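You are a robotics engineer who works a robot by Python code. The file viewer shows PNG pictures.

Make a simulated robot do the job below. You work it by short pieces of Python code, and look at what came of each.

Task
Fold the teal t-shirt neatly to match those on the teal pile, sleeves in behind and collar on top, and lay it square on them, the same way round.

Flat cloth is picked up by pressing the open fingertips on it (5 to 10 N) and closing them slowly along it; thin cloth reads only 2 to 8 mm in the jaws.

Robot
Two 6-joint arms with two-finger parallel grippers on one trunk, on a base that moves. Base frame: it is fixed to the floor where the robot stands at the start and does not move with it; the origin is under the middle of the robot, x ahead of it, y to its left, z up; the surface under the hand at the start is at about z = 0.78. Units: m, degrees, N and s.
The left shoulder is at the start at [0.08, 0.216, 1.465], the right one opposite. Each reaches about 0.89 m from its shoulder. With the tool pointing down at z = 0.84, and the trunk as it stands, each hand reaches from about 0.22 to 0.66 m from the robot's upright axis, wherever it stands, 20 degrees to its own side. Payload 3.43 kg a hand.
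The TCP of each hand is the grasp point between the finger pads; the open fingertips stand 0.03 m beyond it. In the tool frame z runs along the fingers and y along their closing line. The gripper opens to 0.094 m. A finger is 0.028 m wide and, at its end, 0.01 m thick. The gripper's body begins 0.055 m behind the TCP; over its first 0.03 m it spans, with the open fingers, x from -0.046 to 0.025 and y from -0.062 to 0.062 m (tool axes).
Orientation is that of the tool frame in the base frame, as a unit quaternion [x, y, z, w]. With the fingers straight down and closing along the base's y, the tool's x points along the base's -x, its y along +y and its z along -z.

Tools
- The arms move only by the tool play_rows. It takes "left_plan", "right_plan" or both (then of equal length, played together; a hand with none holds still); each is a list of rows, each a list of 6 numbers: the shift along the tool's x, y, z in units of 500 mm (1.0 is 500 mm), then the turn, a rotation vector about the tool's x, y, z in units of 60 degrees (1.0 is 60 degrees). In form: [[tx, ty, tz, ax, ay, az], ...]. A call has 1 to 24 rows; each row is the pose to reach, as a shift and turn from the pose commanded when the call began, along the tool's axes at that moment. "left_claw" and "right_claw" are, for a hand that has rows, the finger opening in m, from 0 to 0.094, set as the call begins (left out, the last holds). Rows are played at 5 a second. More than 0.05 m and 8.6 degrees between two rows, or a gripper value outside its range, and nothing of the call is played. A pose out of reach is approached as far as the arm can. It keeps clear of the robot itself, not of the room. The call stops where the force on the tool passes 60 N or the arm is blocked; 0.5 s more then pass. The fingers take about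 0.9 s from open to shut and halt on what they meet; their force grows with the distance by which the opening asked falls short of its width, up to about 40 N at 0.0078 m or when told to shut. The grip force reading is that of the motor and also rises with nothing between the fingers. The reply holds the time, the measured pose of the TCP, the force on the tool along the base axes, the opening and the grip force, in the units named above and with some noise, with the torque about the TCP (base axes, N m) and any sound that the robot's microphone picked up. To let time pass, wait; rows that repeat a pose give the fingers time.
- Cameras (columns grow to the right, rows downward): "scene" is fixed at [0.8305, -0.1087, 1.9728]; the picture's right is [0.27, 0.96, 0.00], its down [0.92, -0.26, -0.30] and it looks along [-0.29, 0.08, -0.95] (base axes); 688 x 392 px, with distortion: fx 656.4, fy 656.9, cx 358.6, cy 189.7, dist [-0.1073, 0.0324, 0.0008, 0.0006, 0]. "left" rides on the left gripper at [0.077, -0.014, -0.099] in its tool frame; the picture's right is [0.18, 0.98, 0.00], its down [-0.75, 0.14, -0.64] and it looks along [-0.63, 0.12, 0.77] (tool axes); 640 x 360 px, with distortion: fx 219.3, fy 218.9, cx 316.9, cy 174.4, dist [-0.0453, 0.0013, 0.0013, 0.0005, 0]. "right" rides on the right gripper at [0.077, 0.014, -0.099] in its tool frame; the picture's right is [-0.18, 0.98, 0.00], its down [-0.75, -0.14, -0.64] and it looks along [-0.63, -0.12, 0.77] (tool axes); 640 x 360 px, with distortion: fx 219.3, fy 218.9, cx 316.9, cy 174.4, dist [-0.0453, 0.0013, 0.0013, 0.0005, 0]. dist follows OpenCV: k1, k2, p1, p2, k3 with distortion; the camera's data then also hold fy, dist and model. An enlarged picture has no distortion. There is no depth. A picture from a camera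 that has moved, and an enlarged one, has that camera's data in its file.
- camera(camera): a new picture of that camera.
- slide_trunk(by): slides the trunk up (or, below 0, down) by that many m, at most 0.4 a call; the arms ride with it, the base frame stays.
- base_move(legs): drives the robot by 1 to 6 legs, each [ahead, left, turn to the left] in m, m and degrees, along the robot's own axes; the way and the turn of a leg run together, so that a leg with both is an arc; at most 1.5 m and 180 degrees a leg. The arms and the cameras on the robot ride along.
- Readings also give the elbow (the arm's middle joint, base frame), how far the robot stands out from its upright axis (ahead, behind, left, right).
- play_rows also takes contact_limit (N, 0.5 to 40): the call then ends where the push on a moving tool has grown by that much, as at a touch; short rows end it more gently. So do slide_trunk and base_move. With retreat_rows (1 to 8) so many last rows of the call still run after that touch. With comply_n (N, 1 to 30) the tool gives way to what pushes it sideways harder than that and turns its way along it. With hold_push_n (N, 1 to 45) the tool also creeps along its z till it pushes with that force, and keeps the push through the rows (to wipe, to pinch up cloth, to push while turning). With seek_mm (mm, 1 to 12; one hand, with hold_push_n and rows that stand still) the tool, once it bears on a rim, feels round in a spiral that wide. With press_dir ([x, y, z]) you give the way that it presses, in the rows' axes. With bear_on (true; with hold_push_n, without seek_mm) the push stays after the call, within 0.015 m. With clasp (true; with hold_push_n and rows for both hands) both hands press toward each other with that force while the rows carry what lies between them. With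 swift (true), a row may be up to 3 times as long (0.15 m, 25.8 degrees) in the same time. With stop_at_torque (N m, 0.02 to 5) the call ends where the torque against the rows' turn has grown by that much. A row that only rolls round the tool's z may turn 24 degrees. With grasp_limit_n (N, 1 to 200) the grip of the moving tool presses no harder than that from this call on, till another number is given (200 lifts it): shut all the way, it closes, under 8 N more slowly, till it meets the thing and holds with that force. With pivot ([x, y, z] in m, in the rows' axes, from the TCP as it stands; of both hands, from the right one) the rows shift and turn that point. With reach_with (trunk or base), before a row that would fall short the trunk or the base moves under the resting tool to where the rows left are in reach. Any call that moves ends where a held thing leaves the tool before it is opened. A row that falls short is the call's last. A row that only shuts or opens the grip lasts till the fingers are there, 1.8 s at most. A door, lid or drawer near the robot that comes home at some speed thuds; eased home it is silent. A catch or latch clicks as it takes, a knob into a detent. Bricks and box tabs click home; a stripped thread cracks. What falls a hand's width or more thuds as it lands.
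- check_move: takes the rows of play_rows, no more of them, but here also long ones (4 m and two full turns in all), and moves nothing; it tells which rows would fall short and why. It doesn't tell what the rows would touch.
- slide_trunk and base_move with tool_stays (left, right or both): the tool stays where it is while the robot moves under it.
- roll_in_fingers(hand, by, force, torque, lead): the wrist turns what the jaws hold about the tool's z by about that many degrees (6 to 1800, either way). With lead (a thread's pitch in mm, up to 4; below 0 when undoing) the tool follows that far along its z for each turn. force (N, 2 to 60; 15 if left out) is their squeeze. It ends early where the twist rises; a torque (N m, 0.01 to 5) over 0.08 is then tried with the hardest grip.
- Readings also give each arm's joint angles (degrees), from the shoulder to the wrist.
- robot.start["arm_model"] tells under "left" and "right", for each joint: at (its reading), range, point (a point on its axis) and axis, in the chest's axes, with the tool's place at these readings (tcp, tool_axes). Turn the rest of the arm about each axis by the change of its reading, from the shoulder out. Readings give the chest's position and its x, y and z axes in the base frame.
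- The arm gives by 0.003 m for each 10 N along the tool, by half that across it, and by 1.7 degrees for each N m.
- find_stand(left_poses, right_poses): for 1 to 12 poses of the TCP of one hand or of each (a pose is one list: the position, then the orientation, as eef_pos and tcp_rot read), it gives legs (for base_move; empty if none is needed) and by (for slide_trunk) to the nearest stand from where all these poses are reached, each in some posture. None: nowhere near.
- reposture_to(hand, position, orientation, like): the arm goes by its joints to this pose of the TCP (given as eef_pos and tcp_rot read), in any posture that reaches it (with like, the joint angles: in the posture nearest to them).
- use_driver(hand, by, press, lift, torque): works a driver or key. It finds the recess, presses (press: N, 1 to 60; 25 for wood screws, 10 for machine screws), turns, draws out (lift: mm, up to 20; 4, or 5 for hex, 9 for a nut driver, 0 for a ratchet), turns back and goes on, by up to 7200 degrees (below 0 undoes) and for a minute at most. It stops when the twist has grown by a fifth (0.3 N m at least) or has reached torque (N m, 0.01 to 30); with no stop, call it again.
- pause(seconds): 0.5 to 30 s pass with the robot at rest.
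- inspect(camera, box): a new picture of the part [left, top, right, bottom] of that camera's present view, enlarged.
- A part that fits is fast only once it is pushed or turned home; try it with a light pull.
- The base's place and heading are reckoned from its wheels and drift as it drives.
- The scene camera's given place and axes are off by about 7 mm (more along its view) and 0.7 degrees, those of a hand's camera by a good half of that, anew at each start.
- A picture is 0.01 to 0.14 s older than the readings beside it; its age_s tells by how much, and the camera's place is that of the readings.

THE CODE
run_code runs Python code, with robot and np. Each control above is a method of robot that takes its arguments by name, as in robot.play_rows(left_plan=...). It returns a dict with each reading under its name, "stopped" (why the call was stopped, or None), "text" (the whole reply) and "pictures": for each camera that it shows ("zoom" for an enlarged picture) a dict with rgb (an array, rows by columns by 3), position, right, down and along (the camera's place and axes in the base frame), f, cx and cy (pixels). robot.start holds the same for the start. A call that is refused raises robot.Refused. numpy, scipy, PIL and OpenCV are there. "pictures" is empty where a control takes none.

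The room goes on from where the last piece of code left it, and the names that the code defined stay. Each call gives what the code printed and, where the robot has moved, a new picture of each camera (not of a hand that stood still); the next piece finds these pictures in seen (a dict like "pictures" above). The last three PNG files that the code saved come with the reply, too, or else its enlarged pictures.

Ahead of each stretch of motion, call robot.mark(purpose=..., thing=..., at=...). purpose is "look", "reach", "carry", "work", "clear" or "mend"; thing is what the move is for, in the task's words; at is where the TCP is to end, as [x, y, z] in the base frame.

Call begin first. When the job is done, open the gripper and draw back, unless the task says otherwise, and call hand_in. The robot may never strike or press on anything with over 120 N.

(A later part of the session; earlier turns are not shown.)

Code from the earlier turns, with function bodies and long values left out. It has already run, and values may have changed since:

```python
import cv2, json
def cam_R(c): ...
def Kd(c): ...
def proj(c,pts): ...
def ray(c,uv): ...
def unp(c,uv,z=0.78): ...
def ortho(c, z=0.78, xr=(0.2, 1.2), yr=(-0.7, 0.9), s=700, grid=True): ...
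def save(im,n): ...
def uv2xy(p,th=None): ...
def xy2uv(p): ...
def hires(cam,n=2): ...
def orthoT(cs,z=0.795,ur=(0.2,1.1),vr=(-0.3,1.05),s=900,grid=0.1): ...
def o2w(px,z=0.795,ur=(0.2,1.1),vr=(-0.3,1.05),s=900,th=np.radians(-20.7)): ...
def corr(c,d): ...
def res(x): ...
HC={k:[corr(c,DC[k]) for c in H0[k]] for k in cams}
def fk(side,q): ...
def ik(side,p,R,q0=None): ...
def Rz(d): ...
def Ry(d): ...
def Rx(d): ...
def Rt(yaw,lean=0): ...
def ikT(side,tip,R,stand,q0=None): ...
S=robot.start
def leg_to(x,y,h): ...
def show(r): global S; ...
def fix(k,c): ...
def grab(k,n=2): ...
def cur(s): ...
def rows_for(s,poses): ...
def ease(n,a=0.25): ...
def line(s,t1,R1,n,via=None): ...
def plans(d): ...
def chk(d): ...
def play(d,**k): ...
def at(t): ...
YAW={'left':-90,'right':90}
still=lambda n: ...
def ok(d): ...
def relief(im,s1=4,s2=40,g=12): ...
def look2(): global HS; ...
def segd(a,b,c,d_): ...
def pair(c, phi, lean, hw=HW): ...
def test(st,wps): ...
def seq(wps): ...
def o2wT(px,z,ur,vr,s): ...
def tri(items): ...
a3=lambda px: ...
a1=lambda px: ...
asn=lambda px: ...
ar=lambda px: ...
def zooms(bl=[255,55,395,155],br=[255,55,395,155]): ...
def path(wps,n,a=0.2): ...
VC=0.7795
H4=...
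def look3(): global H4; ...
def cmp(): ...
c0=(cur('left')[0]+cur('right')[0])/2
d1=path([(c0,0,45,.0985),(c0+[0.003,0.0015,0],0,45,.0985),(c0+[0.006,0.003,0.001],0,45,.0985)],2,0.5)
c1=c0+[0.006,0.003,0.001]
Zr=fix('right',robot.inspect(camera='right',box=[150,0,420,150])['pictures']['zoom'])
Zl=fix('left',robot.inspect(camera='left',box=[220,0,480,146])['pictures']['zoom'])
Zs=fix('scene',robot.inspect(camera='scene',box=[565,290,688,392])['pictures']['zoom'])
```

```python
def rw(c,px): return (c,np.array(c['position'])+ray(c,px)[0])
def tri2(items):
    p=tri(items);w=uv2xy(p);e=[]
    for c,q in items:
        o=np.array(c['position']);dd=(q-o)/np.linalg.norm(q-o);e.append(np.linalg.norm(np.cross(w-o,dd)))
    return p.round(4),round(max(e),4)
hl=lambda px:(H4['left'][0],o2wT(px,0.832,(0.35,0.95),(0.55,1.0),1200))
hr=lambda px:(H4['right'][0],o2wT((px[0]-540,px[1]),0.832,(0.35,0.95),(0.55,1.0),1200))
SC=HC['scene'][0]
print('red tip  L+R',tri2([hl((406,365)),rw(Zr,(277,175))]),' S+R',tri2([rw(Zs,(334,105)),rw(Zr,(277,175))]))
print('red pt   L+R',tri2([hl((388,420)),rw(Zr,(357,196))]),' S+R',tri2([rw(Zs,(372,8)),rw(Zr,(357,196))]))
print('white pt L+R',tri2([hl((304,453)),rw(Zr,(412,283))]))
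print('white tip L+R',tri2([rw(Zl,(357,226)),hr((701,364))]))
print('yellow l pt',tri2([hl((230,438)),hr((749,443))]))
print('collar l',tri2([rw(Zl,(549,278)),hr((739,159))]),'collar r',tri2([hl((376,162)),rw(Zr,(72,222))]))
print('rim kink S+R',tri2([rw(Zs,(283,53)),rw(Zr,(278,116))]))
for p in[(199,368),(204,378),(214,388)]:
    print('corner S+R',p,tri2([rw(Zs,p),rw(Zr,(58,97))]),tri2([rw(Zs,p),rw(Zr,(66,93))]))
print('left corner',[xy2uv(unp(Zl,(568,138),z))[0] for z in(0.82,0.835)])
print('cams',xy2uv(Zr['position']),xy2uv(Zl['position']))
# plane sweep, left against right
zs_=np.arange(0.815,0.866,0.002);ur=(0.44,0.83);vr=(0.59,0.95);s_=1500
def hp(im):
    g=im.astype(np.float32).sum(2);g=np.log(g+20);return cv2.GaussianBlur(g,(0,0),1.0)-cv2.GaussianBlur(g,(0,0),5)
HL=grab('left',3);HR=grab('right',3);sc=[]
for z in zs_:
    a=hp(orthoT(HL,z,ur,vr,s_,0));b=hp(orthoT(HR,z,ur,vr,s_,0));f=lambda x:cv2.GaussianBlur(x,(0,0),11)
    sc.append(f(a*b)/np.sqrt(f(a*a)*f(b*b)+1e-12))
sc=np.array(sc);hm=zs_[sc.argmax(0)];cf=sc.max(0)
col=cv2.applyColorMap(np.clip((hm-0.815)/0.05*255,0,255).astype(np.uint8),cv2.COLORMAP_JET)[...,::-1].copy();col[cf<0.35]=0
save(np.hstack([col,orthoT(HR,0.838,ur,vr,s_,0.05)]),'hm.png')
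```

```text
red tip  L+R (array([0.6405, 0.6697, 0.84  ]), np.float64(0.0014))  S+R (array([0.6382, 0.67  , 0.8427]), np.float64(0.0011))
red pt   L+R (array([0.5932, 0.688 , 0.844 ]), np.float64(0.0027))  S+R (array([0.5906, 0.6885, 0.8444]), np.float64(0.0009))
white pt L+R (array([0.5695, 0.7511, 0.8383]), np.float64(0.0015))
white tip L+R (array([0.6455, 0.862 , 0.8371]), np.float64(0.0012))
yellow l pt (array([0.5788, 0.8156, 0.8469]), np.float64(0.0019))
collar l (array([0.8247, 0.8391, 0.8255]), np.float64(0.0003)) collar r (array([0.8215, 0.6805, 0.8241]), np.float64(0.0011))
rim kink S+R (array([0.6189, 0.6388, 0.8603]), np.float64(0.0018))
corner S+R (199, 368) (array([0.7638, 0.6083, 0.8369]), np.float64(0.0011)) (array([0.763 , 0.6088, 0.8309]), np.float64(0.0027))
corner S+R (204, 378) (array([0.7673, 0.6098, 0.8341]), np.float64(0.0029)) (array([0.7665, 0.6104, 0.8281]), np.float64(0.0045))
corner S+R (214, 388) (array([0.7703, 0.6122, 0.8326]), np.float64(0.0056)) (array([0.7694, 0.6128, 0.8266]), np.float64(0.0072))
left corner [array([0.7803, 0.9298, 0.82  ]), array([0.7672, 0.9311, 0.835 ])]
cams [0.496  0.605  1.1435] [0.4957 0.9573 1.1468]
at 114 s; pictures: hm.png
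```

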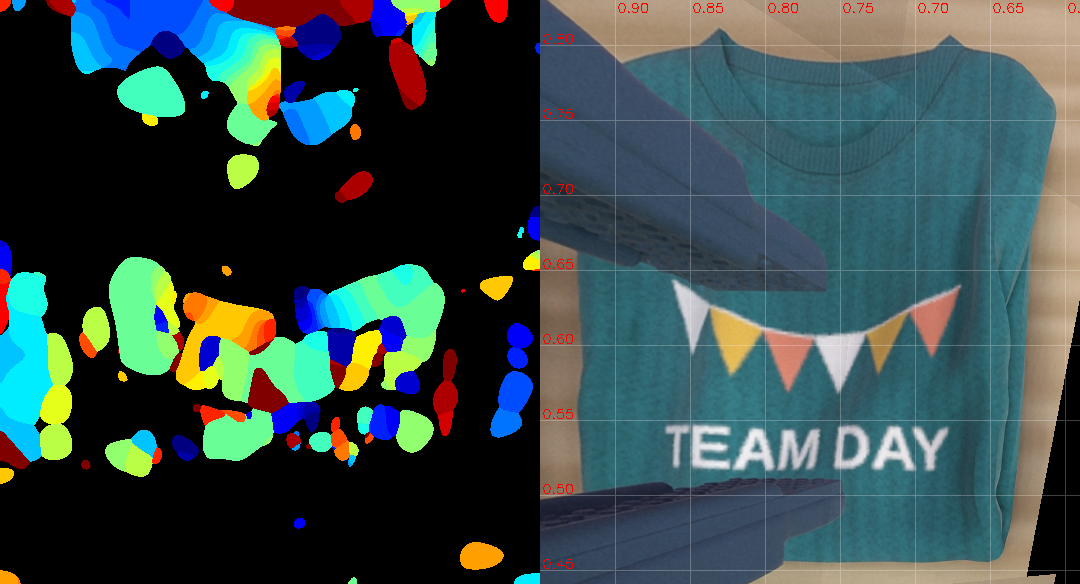

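```python
RN=Rx(15)@Rt(90,15);print(RN[:,2])
for p in([0.74,0.578,0.81],[0.74,0.625,0.81]):
    b=xy2uv([*S['chest position']]);print(ikT('right',p,RN,(b[0],b[1],10.1,1.3633),[-20,40,0,50,0,-70,-60])[:2])
d={'right':line('right',[0.74,0.578,0.911],RN,11,via=[0.66,0.59,1.0])}
if ok(d):
    robot.mark(purpose='mend',thing='teal t-shirt, right shoulder corner',at=at([0.732,0.61,0.81]))
    r=play(d)
    Zr=fix('right',robot.camera(camera='right')['pictures']['right'])
    save(robot.inspect(camera='right',box=[160,20,480,200])['pictures']['zoom']['rgb'],'zr.png')
    a=orthoT(grab('right'),z=0.83,ur=(0.55,0.9),vr=(0.5,0.8),s=2000,grid=0.05)
    b=orthoT(grab('left'),z=0.83,ur=(0.55,0.9),vr=(0.5,0.8),s=2000,grid=0.05);save(np.hstack([a,b]),'h.png')
```

```text
[ 0.2588  0.25   -0.933 ]
(array([ -2.6458,  42.9178,   0.    ,  36.5975,  12.2292, -61.8323, -79.3863]), np.float64(3.783543678704795e-13))
(array([ -7.0902,  48.5384,   0.    ,  25.6457,  11.3311, -55.7298, -75.7048]), np.float64(2.1709471054331766e-11))
every row is in reach
stopped: None t 116.6 base [0.2178, 0.5509, -11.5] chest [0.2154, 0.549, 1.4633]
left tip [0.5304 0.8785 1.0201] zdir [ 0.178 -0.001 -0.984] F [-1.4 -1.1 -0.3] w 0.0451 grip 0.1 q [-2.4, 19.8, 0.0, 98.2, 1.5, -107.9, -97.6]
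right tip [0.7402 0.5789 0.911 ] zdir [ 0.255  0.246 -0.935] F [-0.5  0.9  1. ] w 0.0451 grip 0.1 q [-2.6, 42.9, 0.0, 37.0, 11.9, -62.4, -79.1]
at 117 s; pictures: scene, right, zr.png, h.png
```

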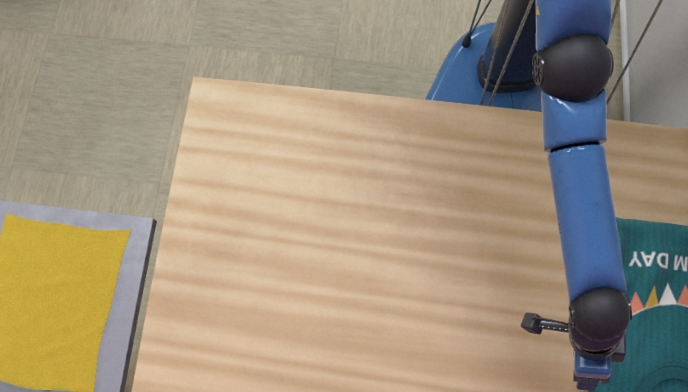

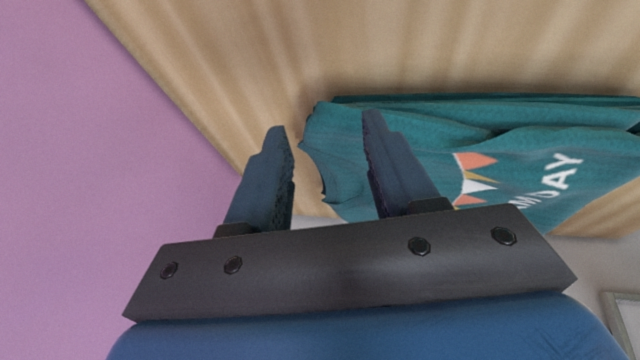

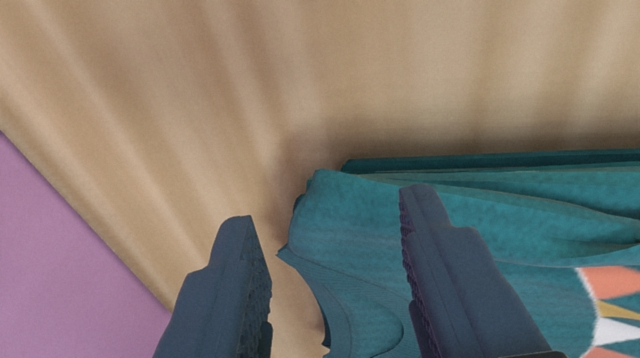

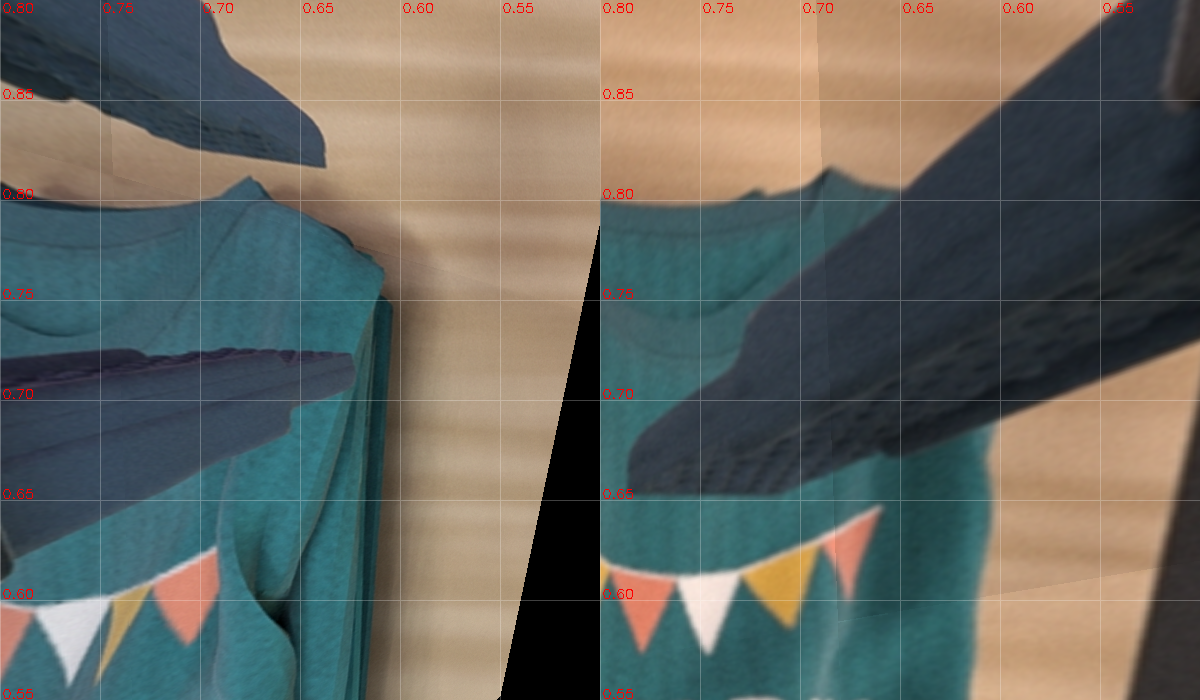

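```python
r=show(robot.slide_trunk(by=-0.1))
z=robot.inspect(camera='right',box=[200,60,520,240])['pictures']['zoom'];save(np.clip(z['rgb']*1.4,0,255).astype(np.uint8),'zr.png')
```

```text
stopped: None t 118.3 base [0.2179, 0.5509, -11.5] chest [0.215, 0.549, 1.3632]
left tip [0.5303 0.8785 0.9213] zdir [ 0.178 -0.001 -0.984] F [-0.3 -1.4  0.7] w 0.0451 grip 0.1 q [-2.4, 19.9, 0.0, 98.3, 1.5, -108.1, -97.6]
right tip [0.7399 0.5786 0.8112] zdir [ 0.257  0.249 -0.934] F [-1.1  1.9  0.1] w 0.0451 grip 0.2 q [-2.5, 42.7, 0.0, 37.4, 12.2, -62.5, -79.3]
at 118 s; pictures: scene, right, left, zr.png
```

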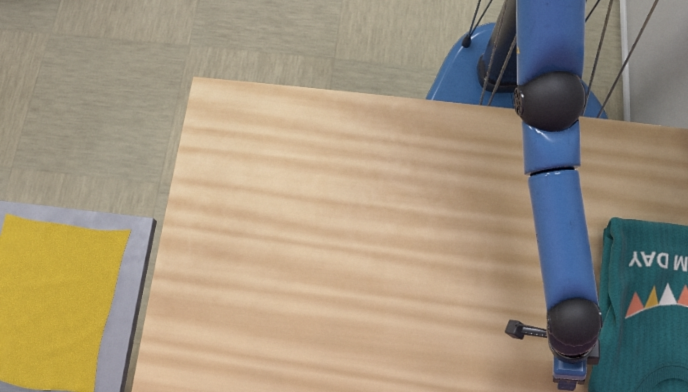

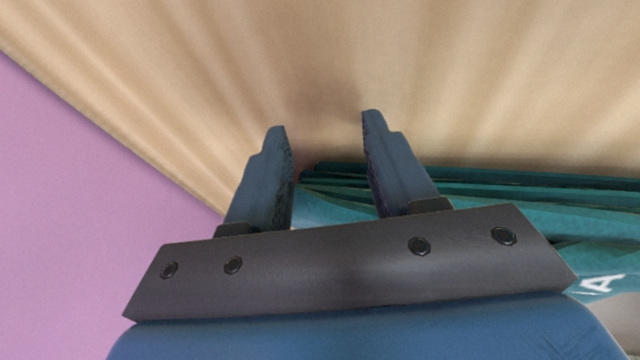

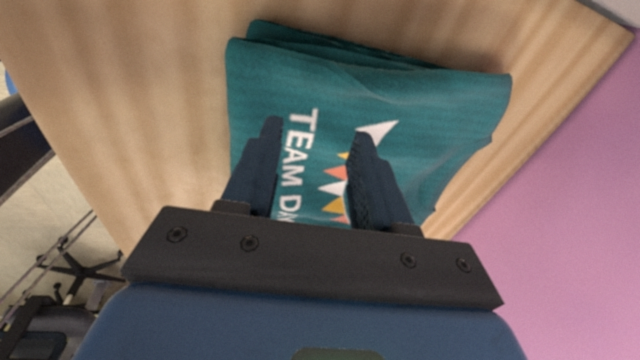

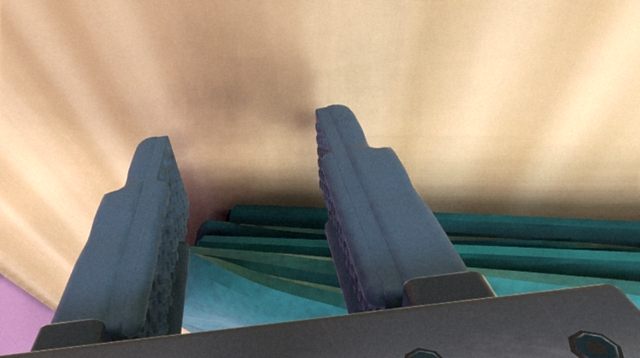

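```python
d={'right':line('right',[0.728,0.625,0.818],RN,10,via=[0.726,0.592,0.811])}
if ok(d):
    robot.mark(purpose='mend',thing='teal t-shirt, square the right shoulder corner',at=at([0.72,0.618,0.816]))
    r=play(d,contact_limit=6)
    z=robot.inspect(camera='right',box=[200,60,520,240])['pictures']['zoom'];save(np.clip(z['rgb']*1.4,0,255).astype(np.uint8),'zr.png')
    z=robot.inspect(camera='left',box=[280,60,540,240])['pictures']['zoom'];save(np.clip(z['rgb']*1.4,0,255).astype(np.uint8),'zl.png')
    cmp()
```

```text
every row is in reach
stopped: None t 121.6 base [0.2178, 0.5509, -11.5] chest [0.2148, 0.5487, 1.3632]
left tip [0.5301 0.8782 0.9206] zdir [ 0.178 -0.001 -0.984] F [-0.9 -1.9  0.8] w 0.0451 grip 0.0 q [-2.4, 19.8, 0.0, 98.3, 1.5, -108.0, -97.6]
right tip [0.728  0.625  0.8175] zdir [ 0.257  0.25  -0.934] F [-0.8 -1.9  1.5] w 0.0451 grip 0.0 q [-7.3, 42.4, 0.0, 39.1, 10.4, -63.0, -73.8]
at 122 s; pictures: scene, right, zr.png, zl.png, cmp.png
```

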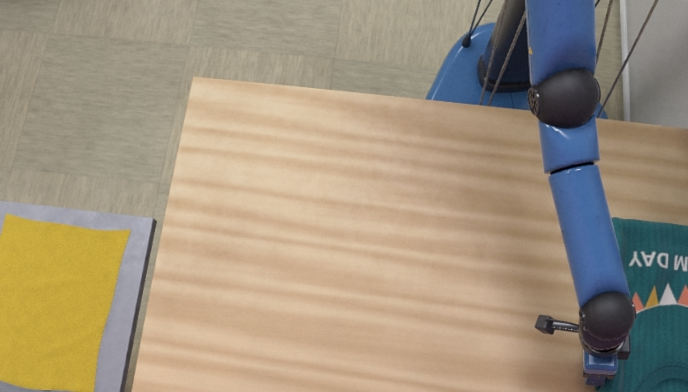

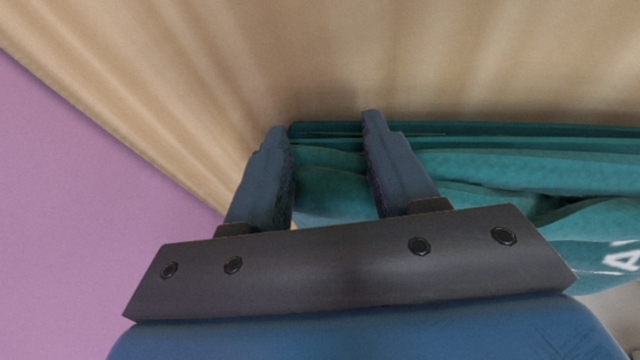

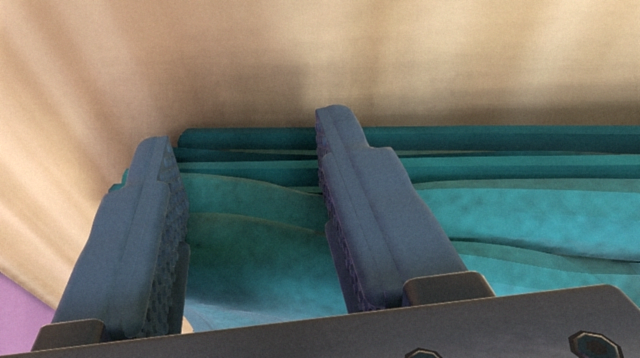

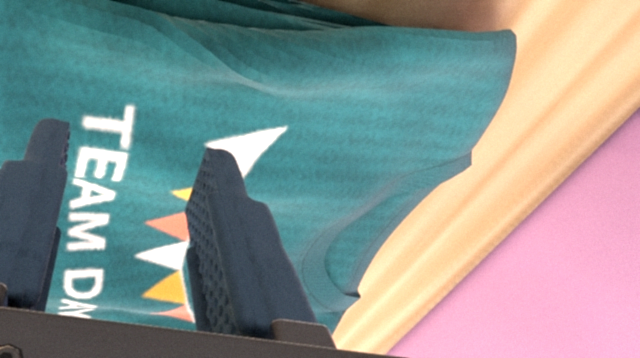

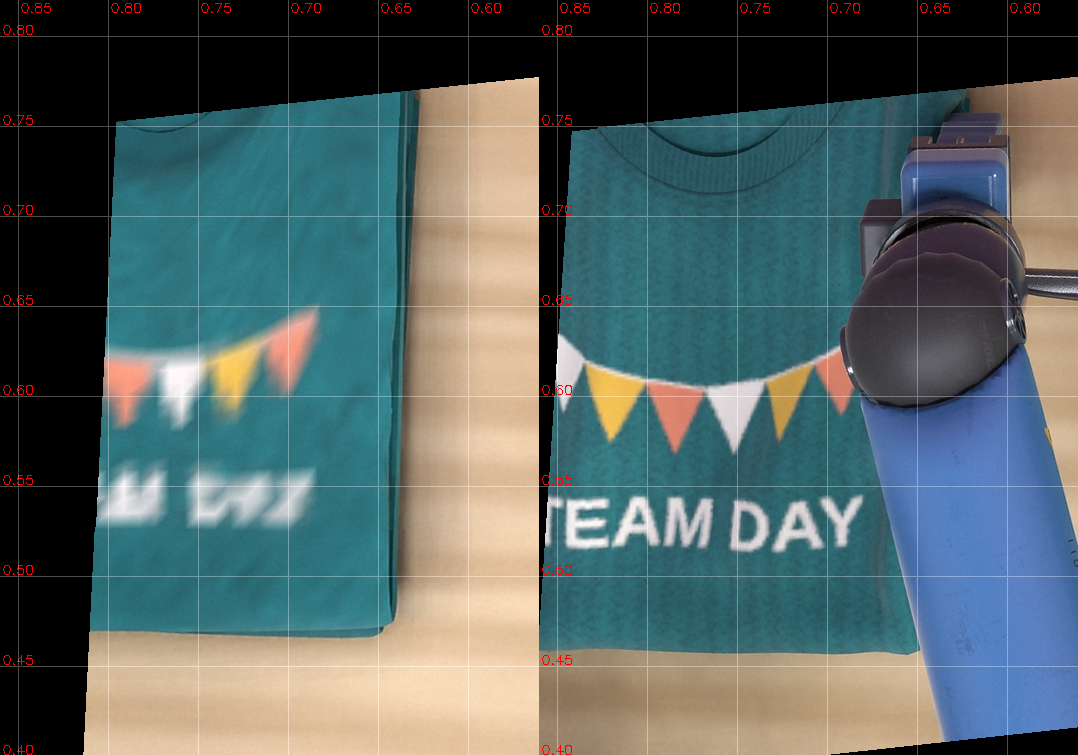

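```python
d={'right':line('right',[0.70,0.555,0.89],RN,9,via=[0.728,0.565,0.815])}
if ok(d):
    robot.mark(purpose='clear',thing='teal t-shirt, right shoulder corner',at=at([0.69,0.55,0.89]))
    r=play(d)
    Zr=fix('right',robot.inspect(camera='right',box=[200,70,520,250])['pictures']['zoom']);save(np.clip(Zr['rgb']*1.4,0,255).astype(np.uint8),'zr.png')
    Zs=fix('scene',robot.inspect(camera='scene',box=[565,290,688,392])['pictures']['zoom']);save(np.clip(Zs['rgb']*1.4,0,255).astype(np.uint8),'zs.png')
    cmp()
```

```text
every row is in reach
stopped: None t 123.9 base [0.2178, 0.5509, -11.5] chest [0.2154, 0.5489, 1.3632]
left tip [0.5304 0.8785 0.9204] zdir [ 0.178 -0.001 -0.984] F [-0.8 -1.6  0.7] w 0.0451 grip 0.1 q [-2.4, 19.8, 0.0, 98.3, 1.5, -108.0, -97.6]
right tip [0.6993 0.5558 0.8893] zdir [ 0.257  0.249 -0.934] F [-0.4  2.  -1.9] w 0.0451 grip 0.0 q [-1.1, 30.8, 0.0, 72.8, 11.2, -85.7, -75.8]
at 124 s; pictures: scene, right, zr.png, zs.png, cmp.png
```

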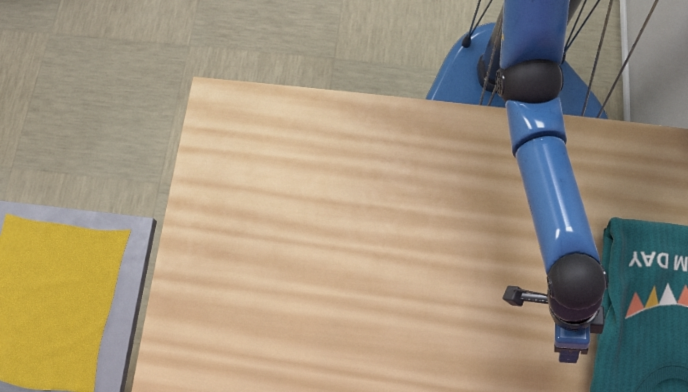

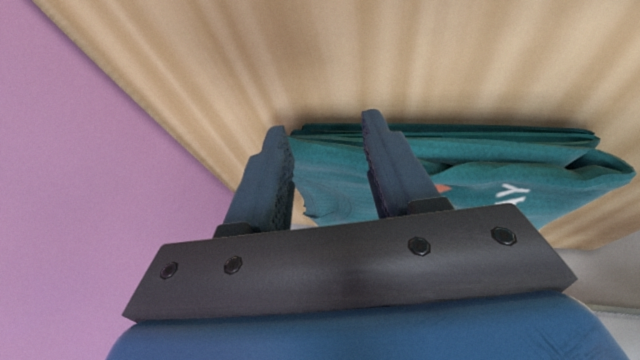

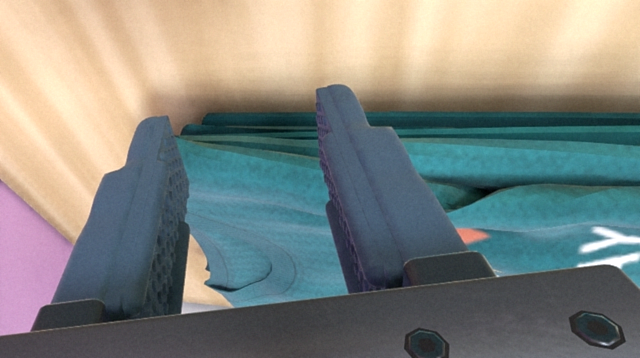

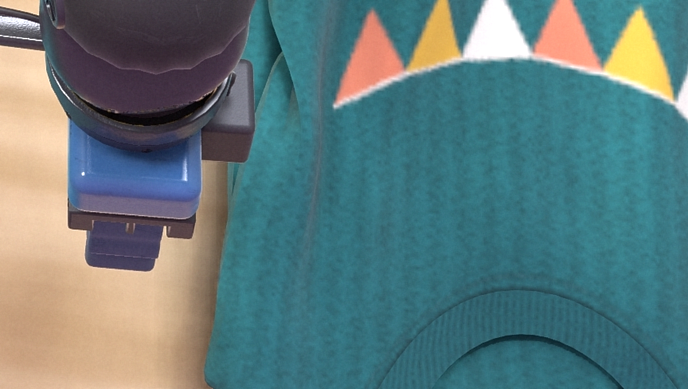

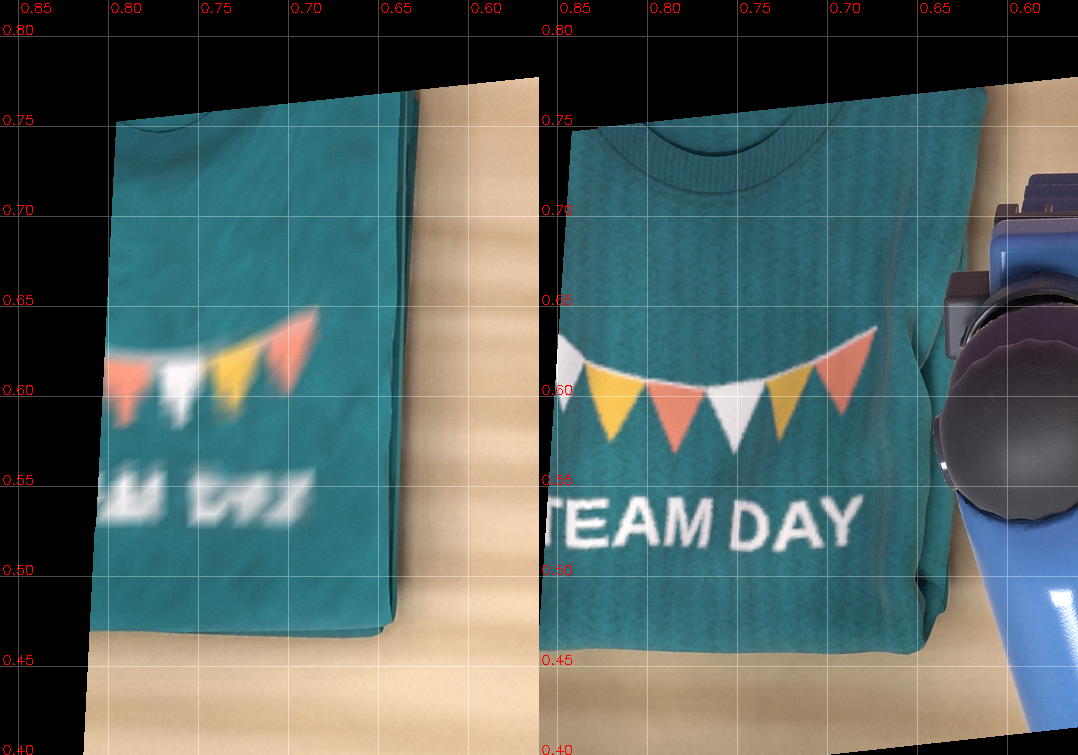

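```python
Zl2=fix('left',robot.inspect(camera='left',box=[210,0,540,186])['pictures']['zoom'])
save(np.clip(Zl2['rgb']*1.4,0,255).astype(np.uint8),'zl.png')
Zr2=fix('right',robot.inspect(camera='right',box=[400,90,640,225])['pictures']['zoom'])
save(np.clip(Zr2['rgb']*1.5,0,255).astype(np.uint8),'zr.png')
cl=fix('left',robot.camera(camera='left')['pictures']['left'])
print('left corner',tri2([rw(Zl,(569,139)),rw(cl,(510.5,76))]))
print('near left corner',tri2([rw(Zl,(64,67)),rw(cl,(231,39))]))
print('pile lower near left',tri2([rw(Zl,(101,40)),rw(cl,(256,20))]))
print('right corner',[xy2uv(unp(Zs,(205,372),z))[0] for z in(0.826,0.834)])
```

```text
left corner (array([0.776 , 0.93  , 0.8262]), np.float64(0.0001))
near left corner (array([0.4677, 0.9176, 0.8361]), np.float64(0.0001))
pile lower near left (array([0.4825, 0.9229, 0.7355]), np.float64(0.0005))
right corner [array([0.7652, 0.616 , 0.826 ]), array([0.7655, 0.6132, 0.834 ])]
at 124 s; pictures: zl.png, zr.png
```

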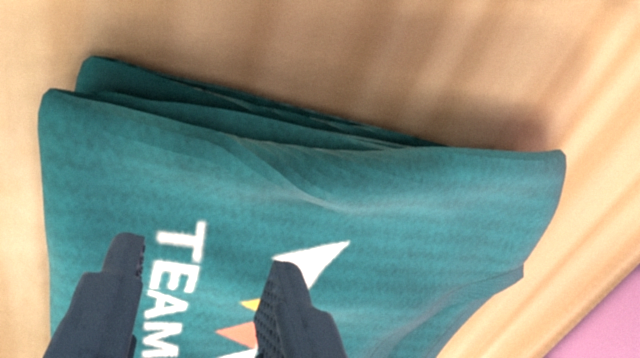

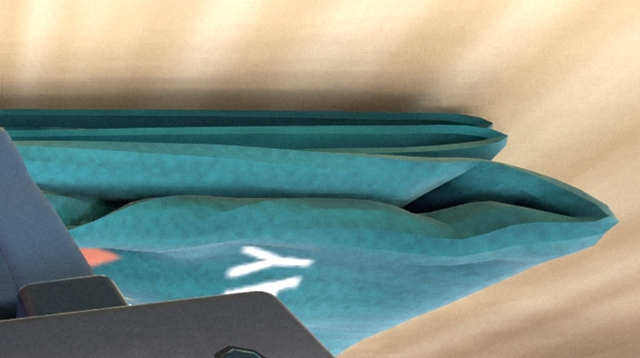

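```python
Zs2=fix('scene',robot.inspect(camera='scene',box=[585,208,688,300])['pictures']['zoom'])
save(np.clip(Zs2['rgb']*1.5,0,255).astype(np.uint8),'zs.png')
sc_=lambda u,v:(SC,uv2xy([u,v,0.838]))
print('near right corner',tri2([sc_(0.457,0.65),rw(Zr2,(618,220))]))
print('kink1',tri2([sc_(0.498,0.652),rw(Zr2,(410,211))]))
print('kink2',tri2([sc_(0.614,0.648),rw(Zr2,(118,204))]))
print('Y foot',tri2([sc_(0.514,0.692),rw(Zr2,(313,264))]))
# height of the rim's line where the scene ray sheet meets the right camera's rays
for px in[(480,203),(330,203),(250,196),(160,199)]:
    o=[]
    for z in(0.84,0.85,0.86):
        w=unp(Zr2,px,z);p=xy2uv(w)[0];ap=xy2uv(unp(SC,proj(SC,w),0.838))[0];o.append((z,p[:2].round(3).tolist(),round(ap[1],3)))
    print(px,o)
```

```text
near right corner (array([0.4602, 0.6429, 0.8522]), np.float64(0.0019))
kink1 (array([0.4997, 0.651 , 0.8419]), np.float64(0.0009))
kink2 (array([0.6072, 0.643 , 0.8466]), np.float64(0.0084))
Y foot (array([0.5148, 0.6886, 0.8447]), np.float64(0.0011))
(480, 203) [(0.84, [0.482, 0.649], np.float64(0.65)), (0.85, [0.494, 0.635], np.float64(0.64)), (0.86, [0.506, 0.622], np.float64(0.63))]
(330, 203) [(0.84, [0.524, 0.649], np.float64(0.65)), (0.85, [0.533, 0.636], np.float64(0.64)), (0.86, [0.542, 0.622], np.float64(0.63))]
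(250, 196) [(0.84, [0.551, 0.645], np.float64(0.646)), (0.85, [0.558, 0.632], np.float64(0.636)), (0.86, [0.566, 0.619], np.float64(0.627))]
(160, 199) [(0.84, [0.581, 0.647], np.float64(0.648)), (0.85, [0.586, 0.634], np.float64(0.638)), (0.86, [0.592, 0.62], np.float64(0.629))]
at 124 s; pictures: zs.png
```

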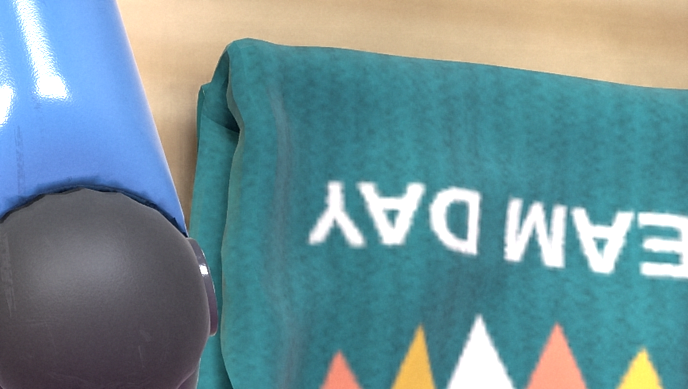

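```python
robot.mark(purpose='clear',thing='teal t-shirt on the pile',at=at([0.42,0.80,1.03]))
r=show(robot.slide_trunk(by=0.1))
d={'left':line('left',[0.41,0.82,1.03],Rt(-90,16),10),'right':line('right',[0.48,0.44,1.02],Rt(90,12),10)}
if ok(d):
    r=play(d,left_claw=0.094,right_claw=0.094)
    H5={k:grab(k,2) for k in('left','right')}
    a=orthoT(H5['left'],z=0.834,ur=(0.35,0.95),vr=(0.55,1.0),s=1200,grid=0.05);b=orthoT(H5['right'],z=0.834,ur=(0.35,0.95),vr=(0.55,1.0),s=1200,grid=0.05)
    save(np.hstack([a,b]),'h.png');cmp()
```

```text
stopped: None t 125.7 base [0.2178, 0.5509, -11.5] chest [0.2155, 0.5489, 1.4628]
left tip [0.5304 0.8786 1.0199] zdir [ 0.178 -0.001 -0.984] F [-0.5 -1.4  0.4] w 0.0451 grip 0.1 q [-2.4, 19.8, 0.0, 98.3, 1.5, -108.0, -97.6]
right tip [0.6997 0.556  0.9884] zdir [ 0.257  0.249 -0.934] F [-1.2  1.4  0.4] w 0.0451 grip 0.0 q [-1.1, 30.8, 0.0, 72.5, 11.3, -85.6, -75.8]
every row is in reach
stopped: None t 128.2 base [0.2179, 0.5509, -11.5] chest [0.2154, 0.5489, 1.4629]
left tip [0.4099 0.8198 1.031 ] zdir [ 0.277 -0.001 -0.961] F [ 0.2 -2.1 -1.7] w 0.0937 grip 0.0 q [-9.5, -1.3, 0.0, 127.4, 0.3, -110.2, -90.5]
right tip [0.4797 0.4402 1.0199] zdir [ 0.214  0.004 -0.977] F [0.2 2.1 0.8] w 0.0937 grip 0.1 q [1.6, -0.2, 0.0, 124.7, -1.8, -112.3, -82.1]
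at 128 s; pictures: scene, right, left, h.png, cmp.png
```

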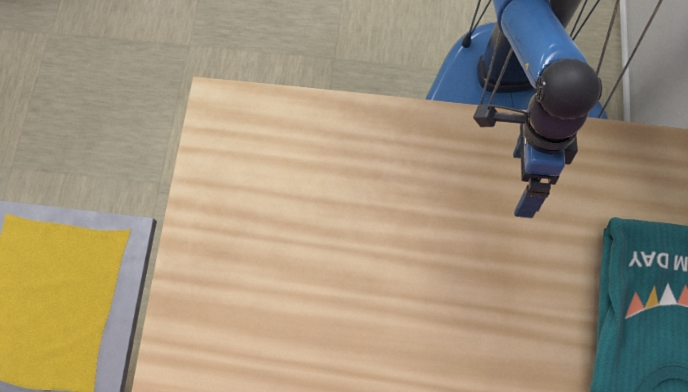

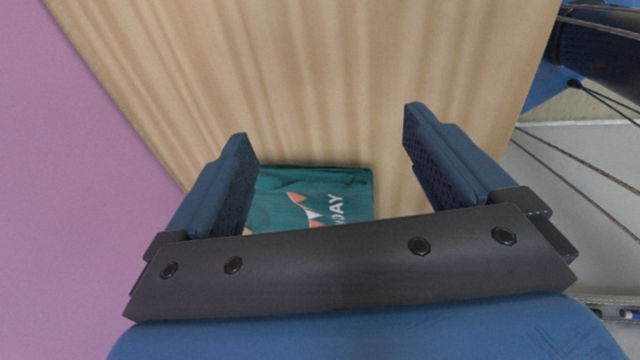

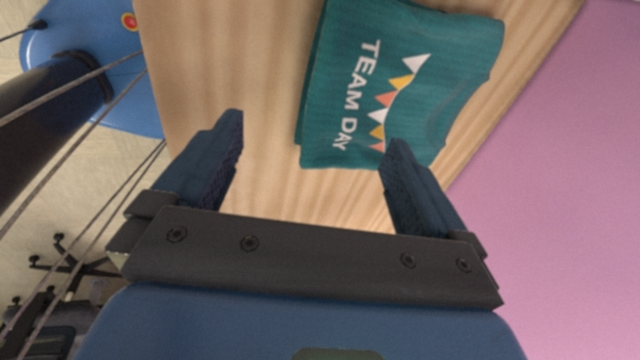

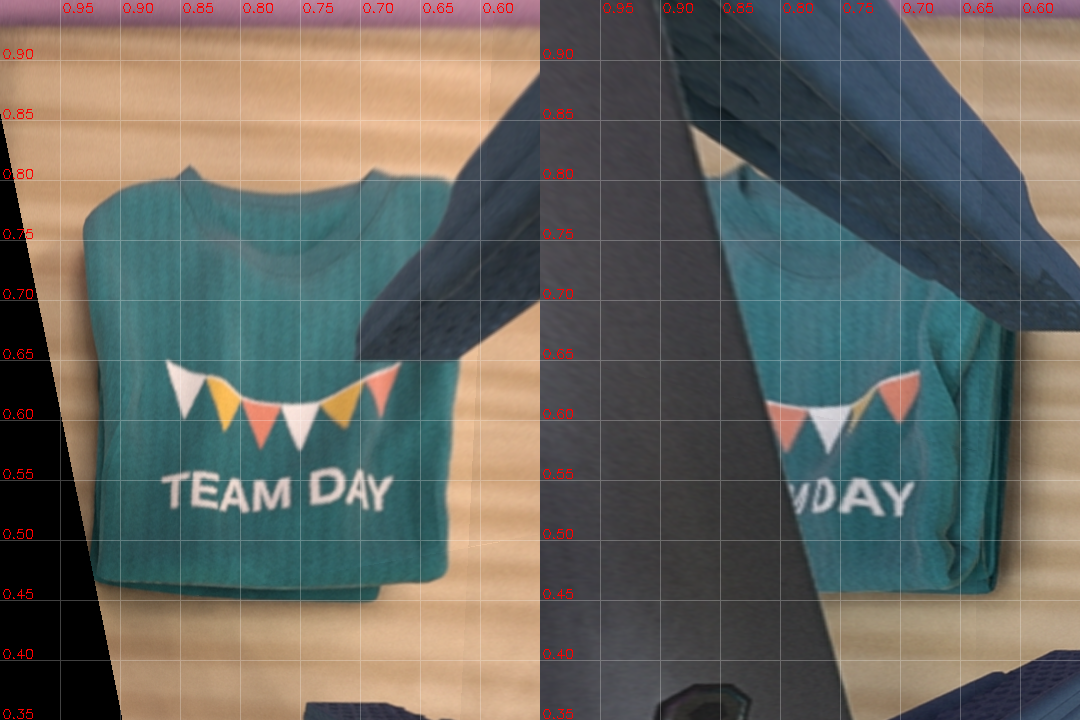

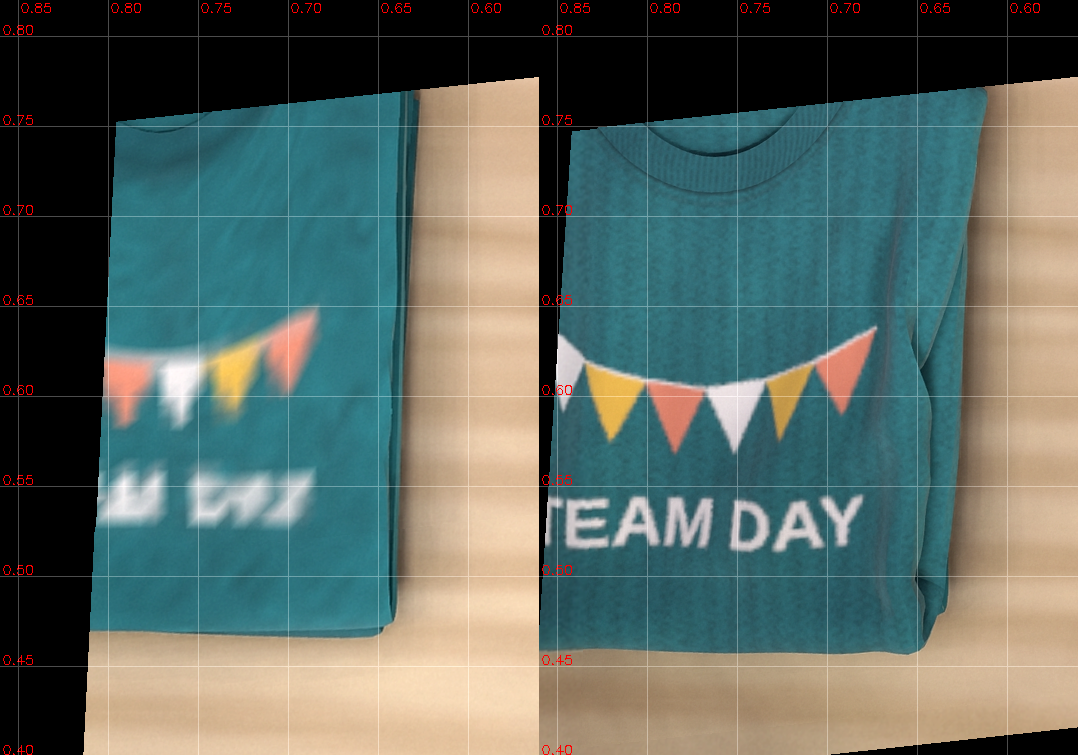

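Request:
hand_in()

```text
Handed in.
```

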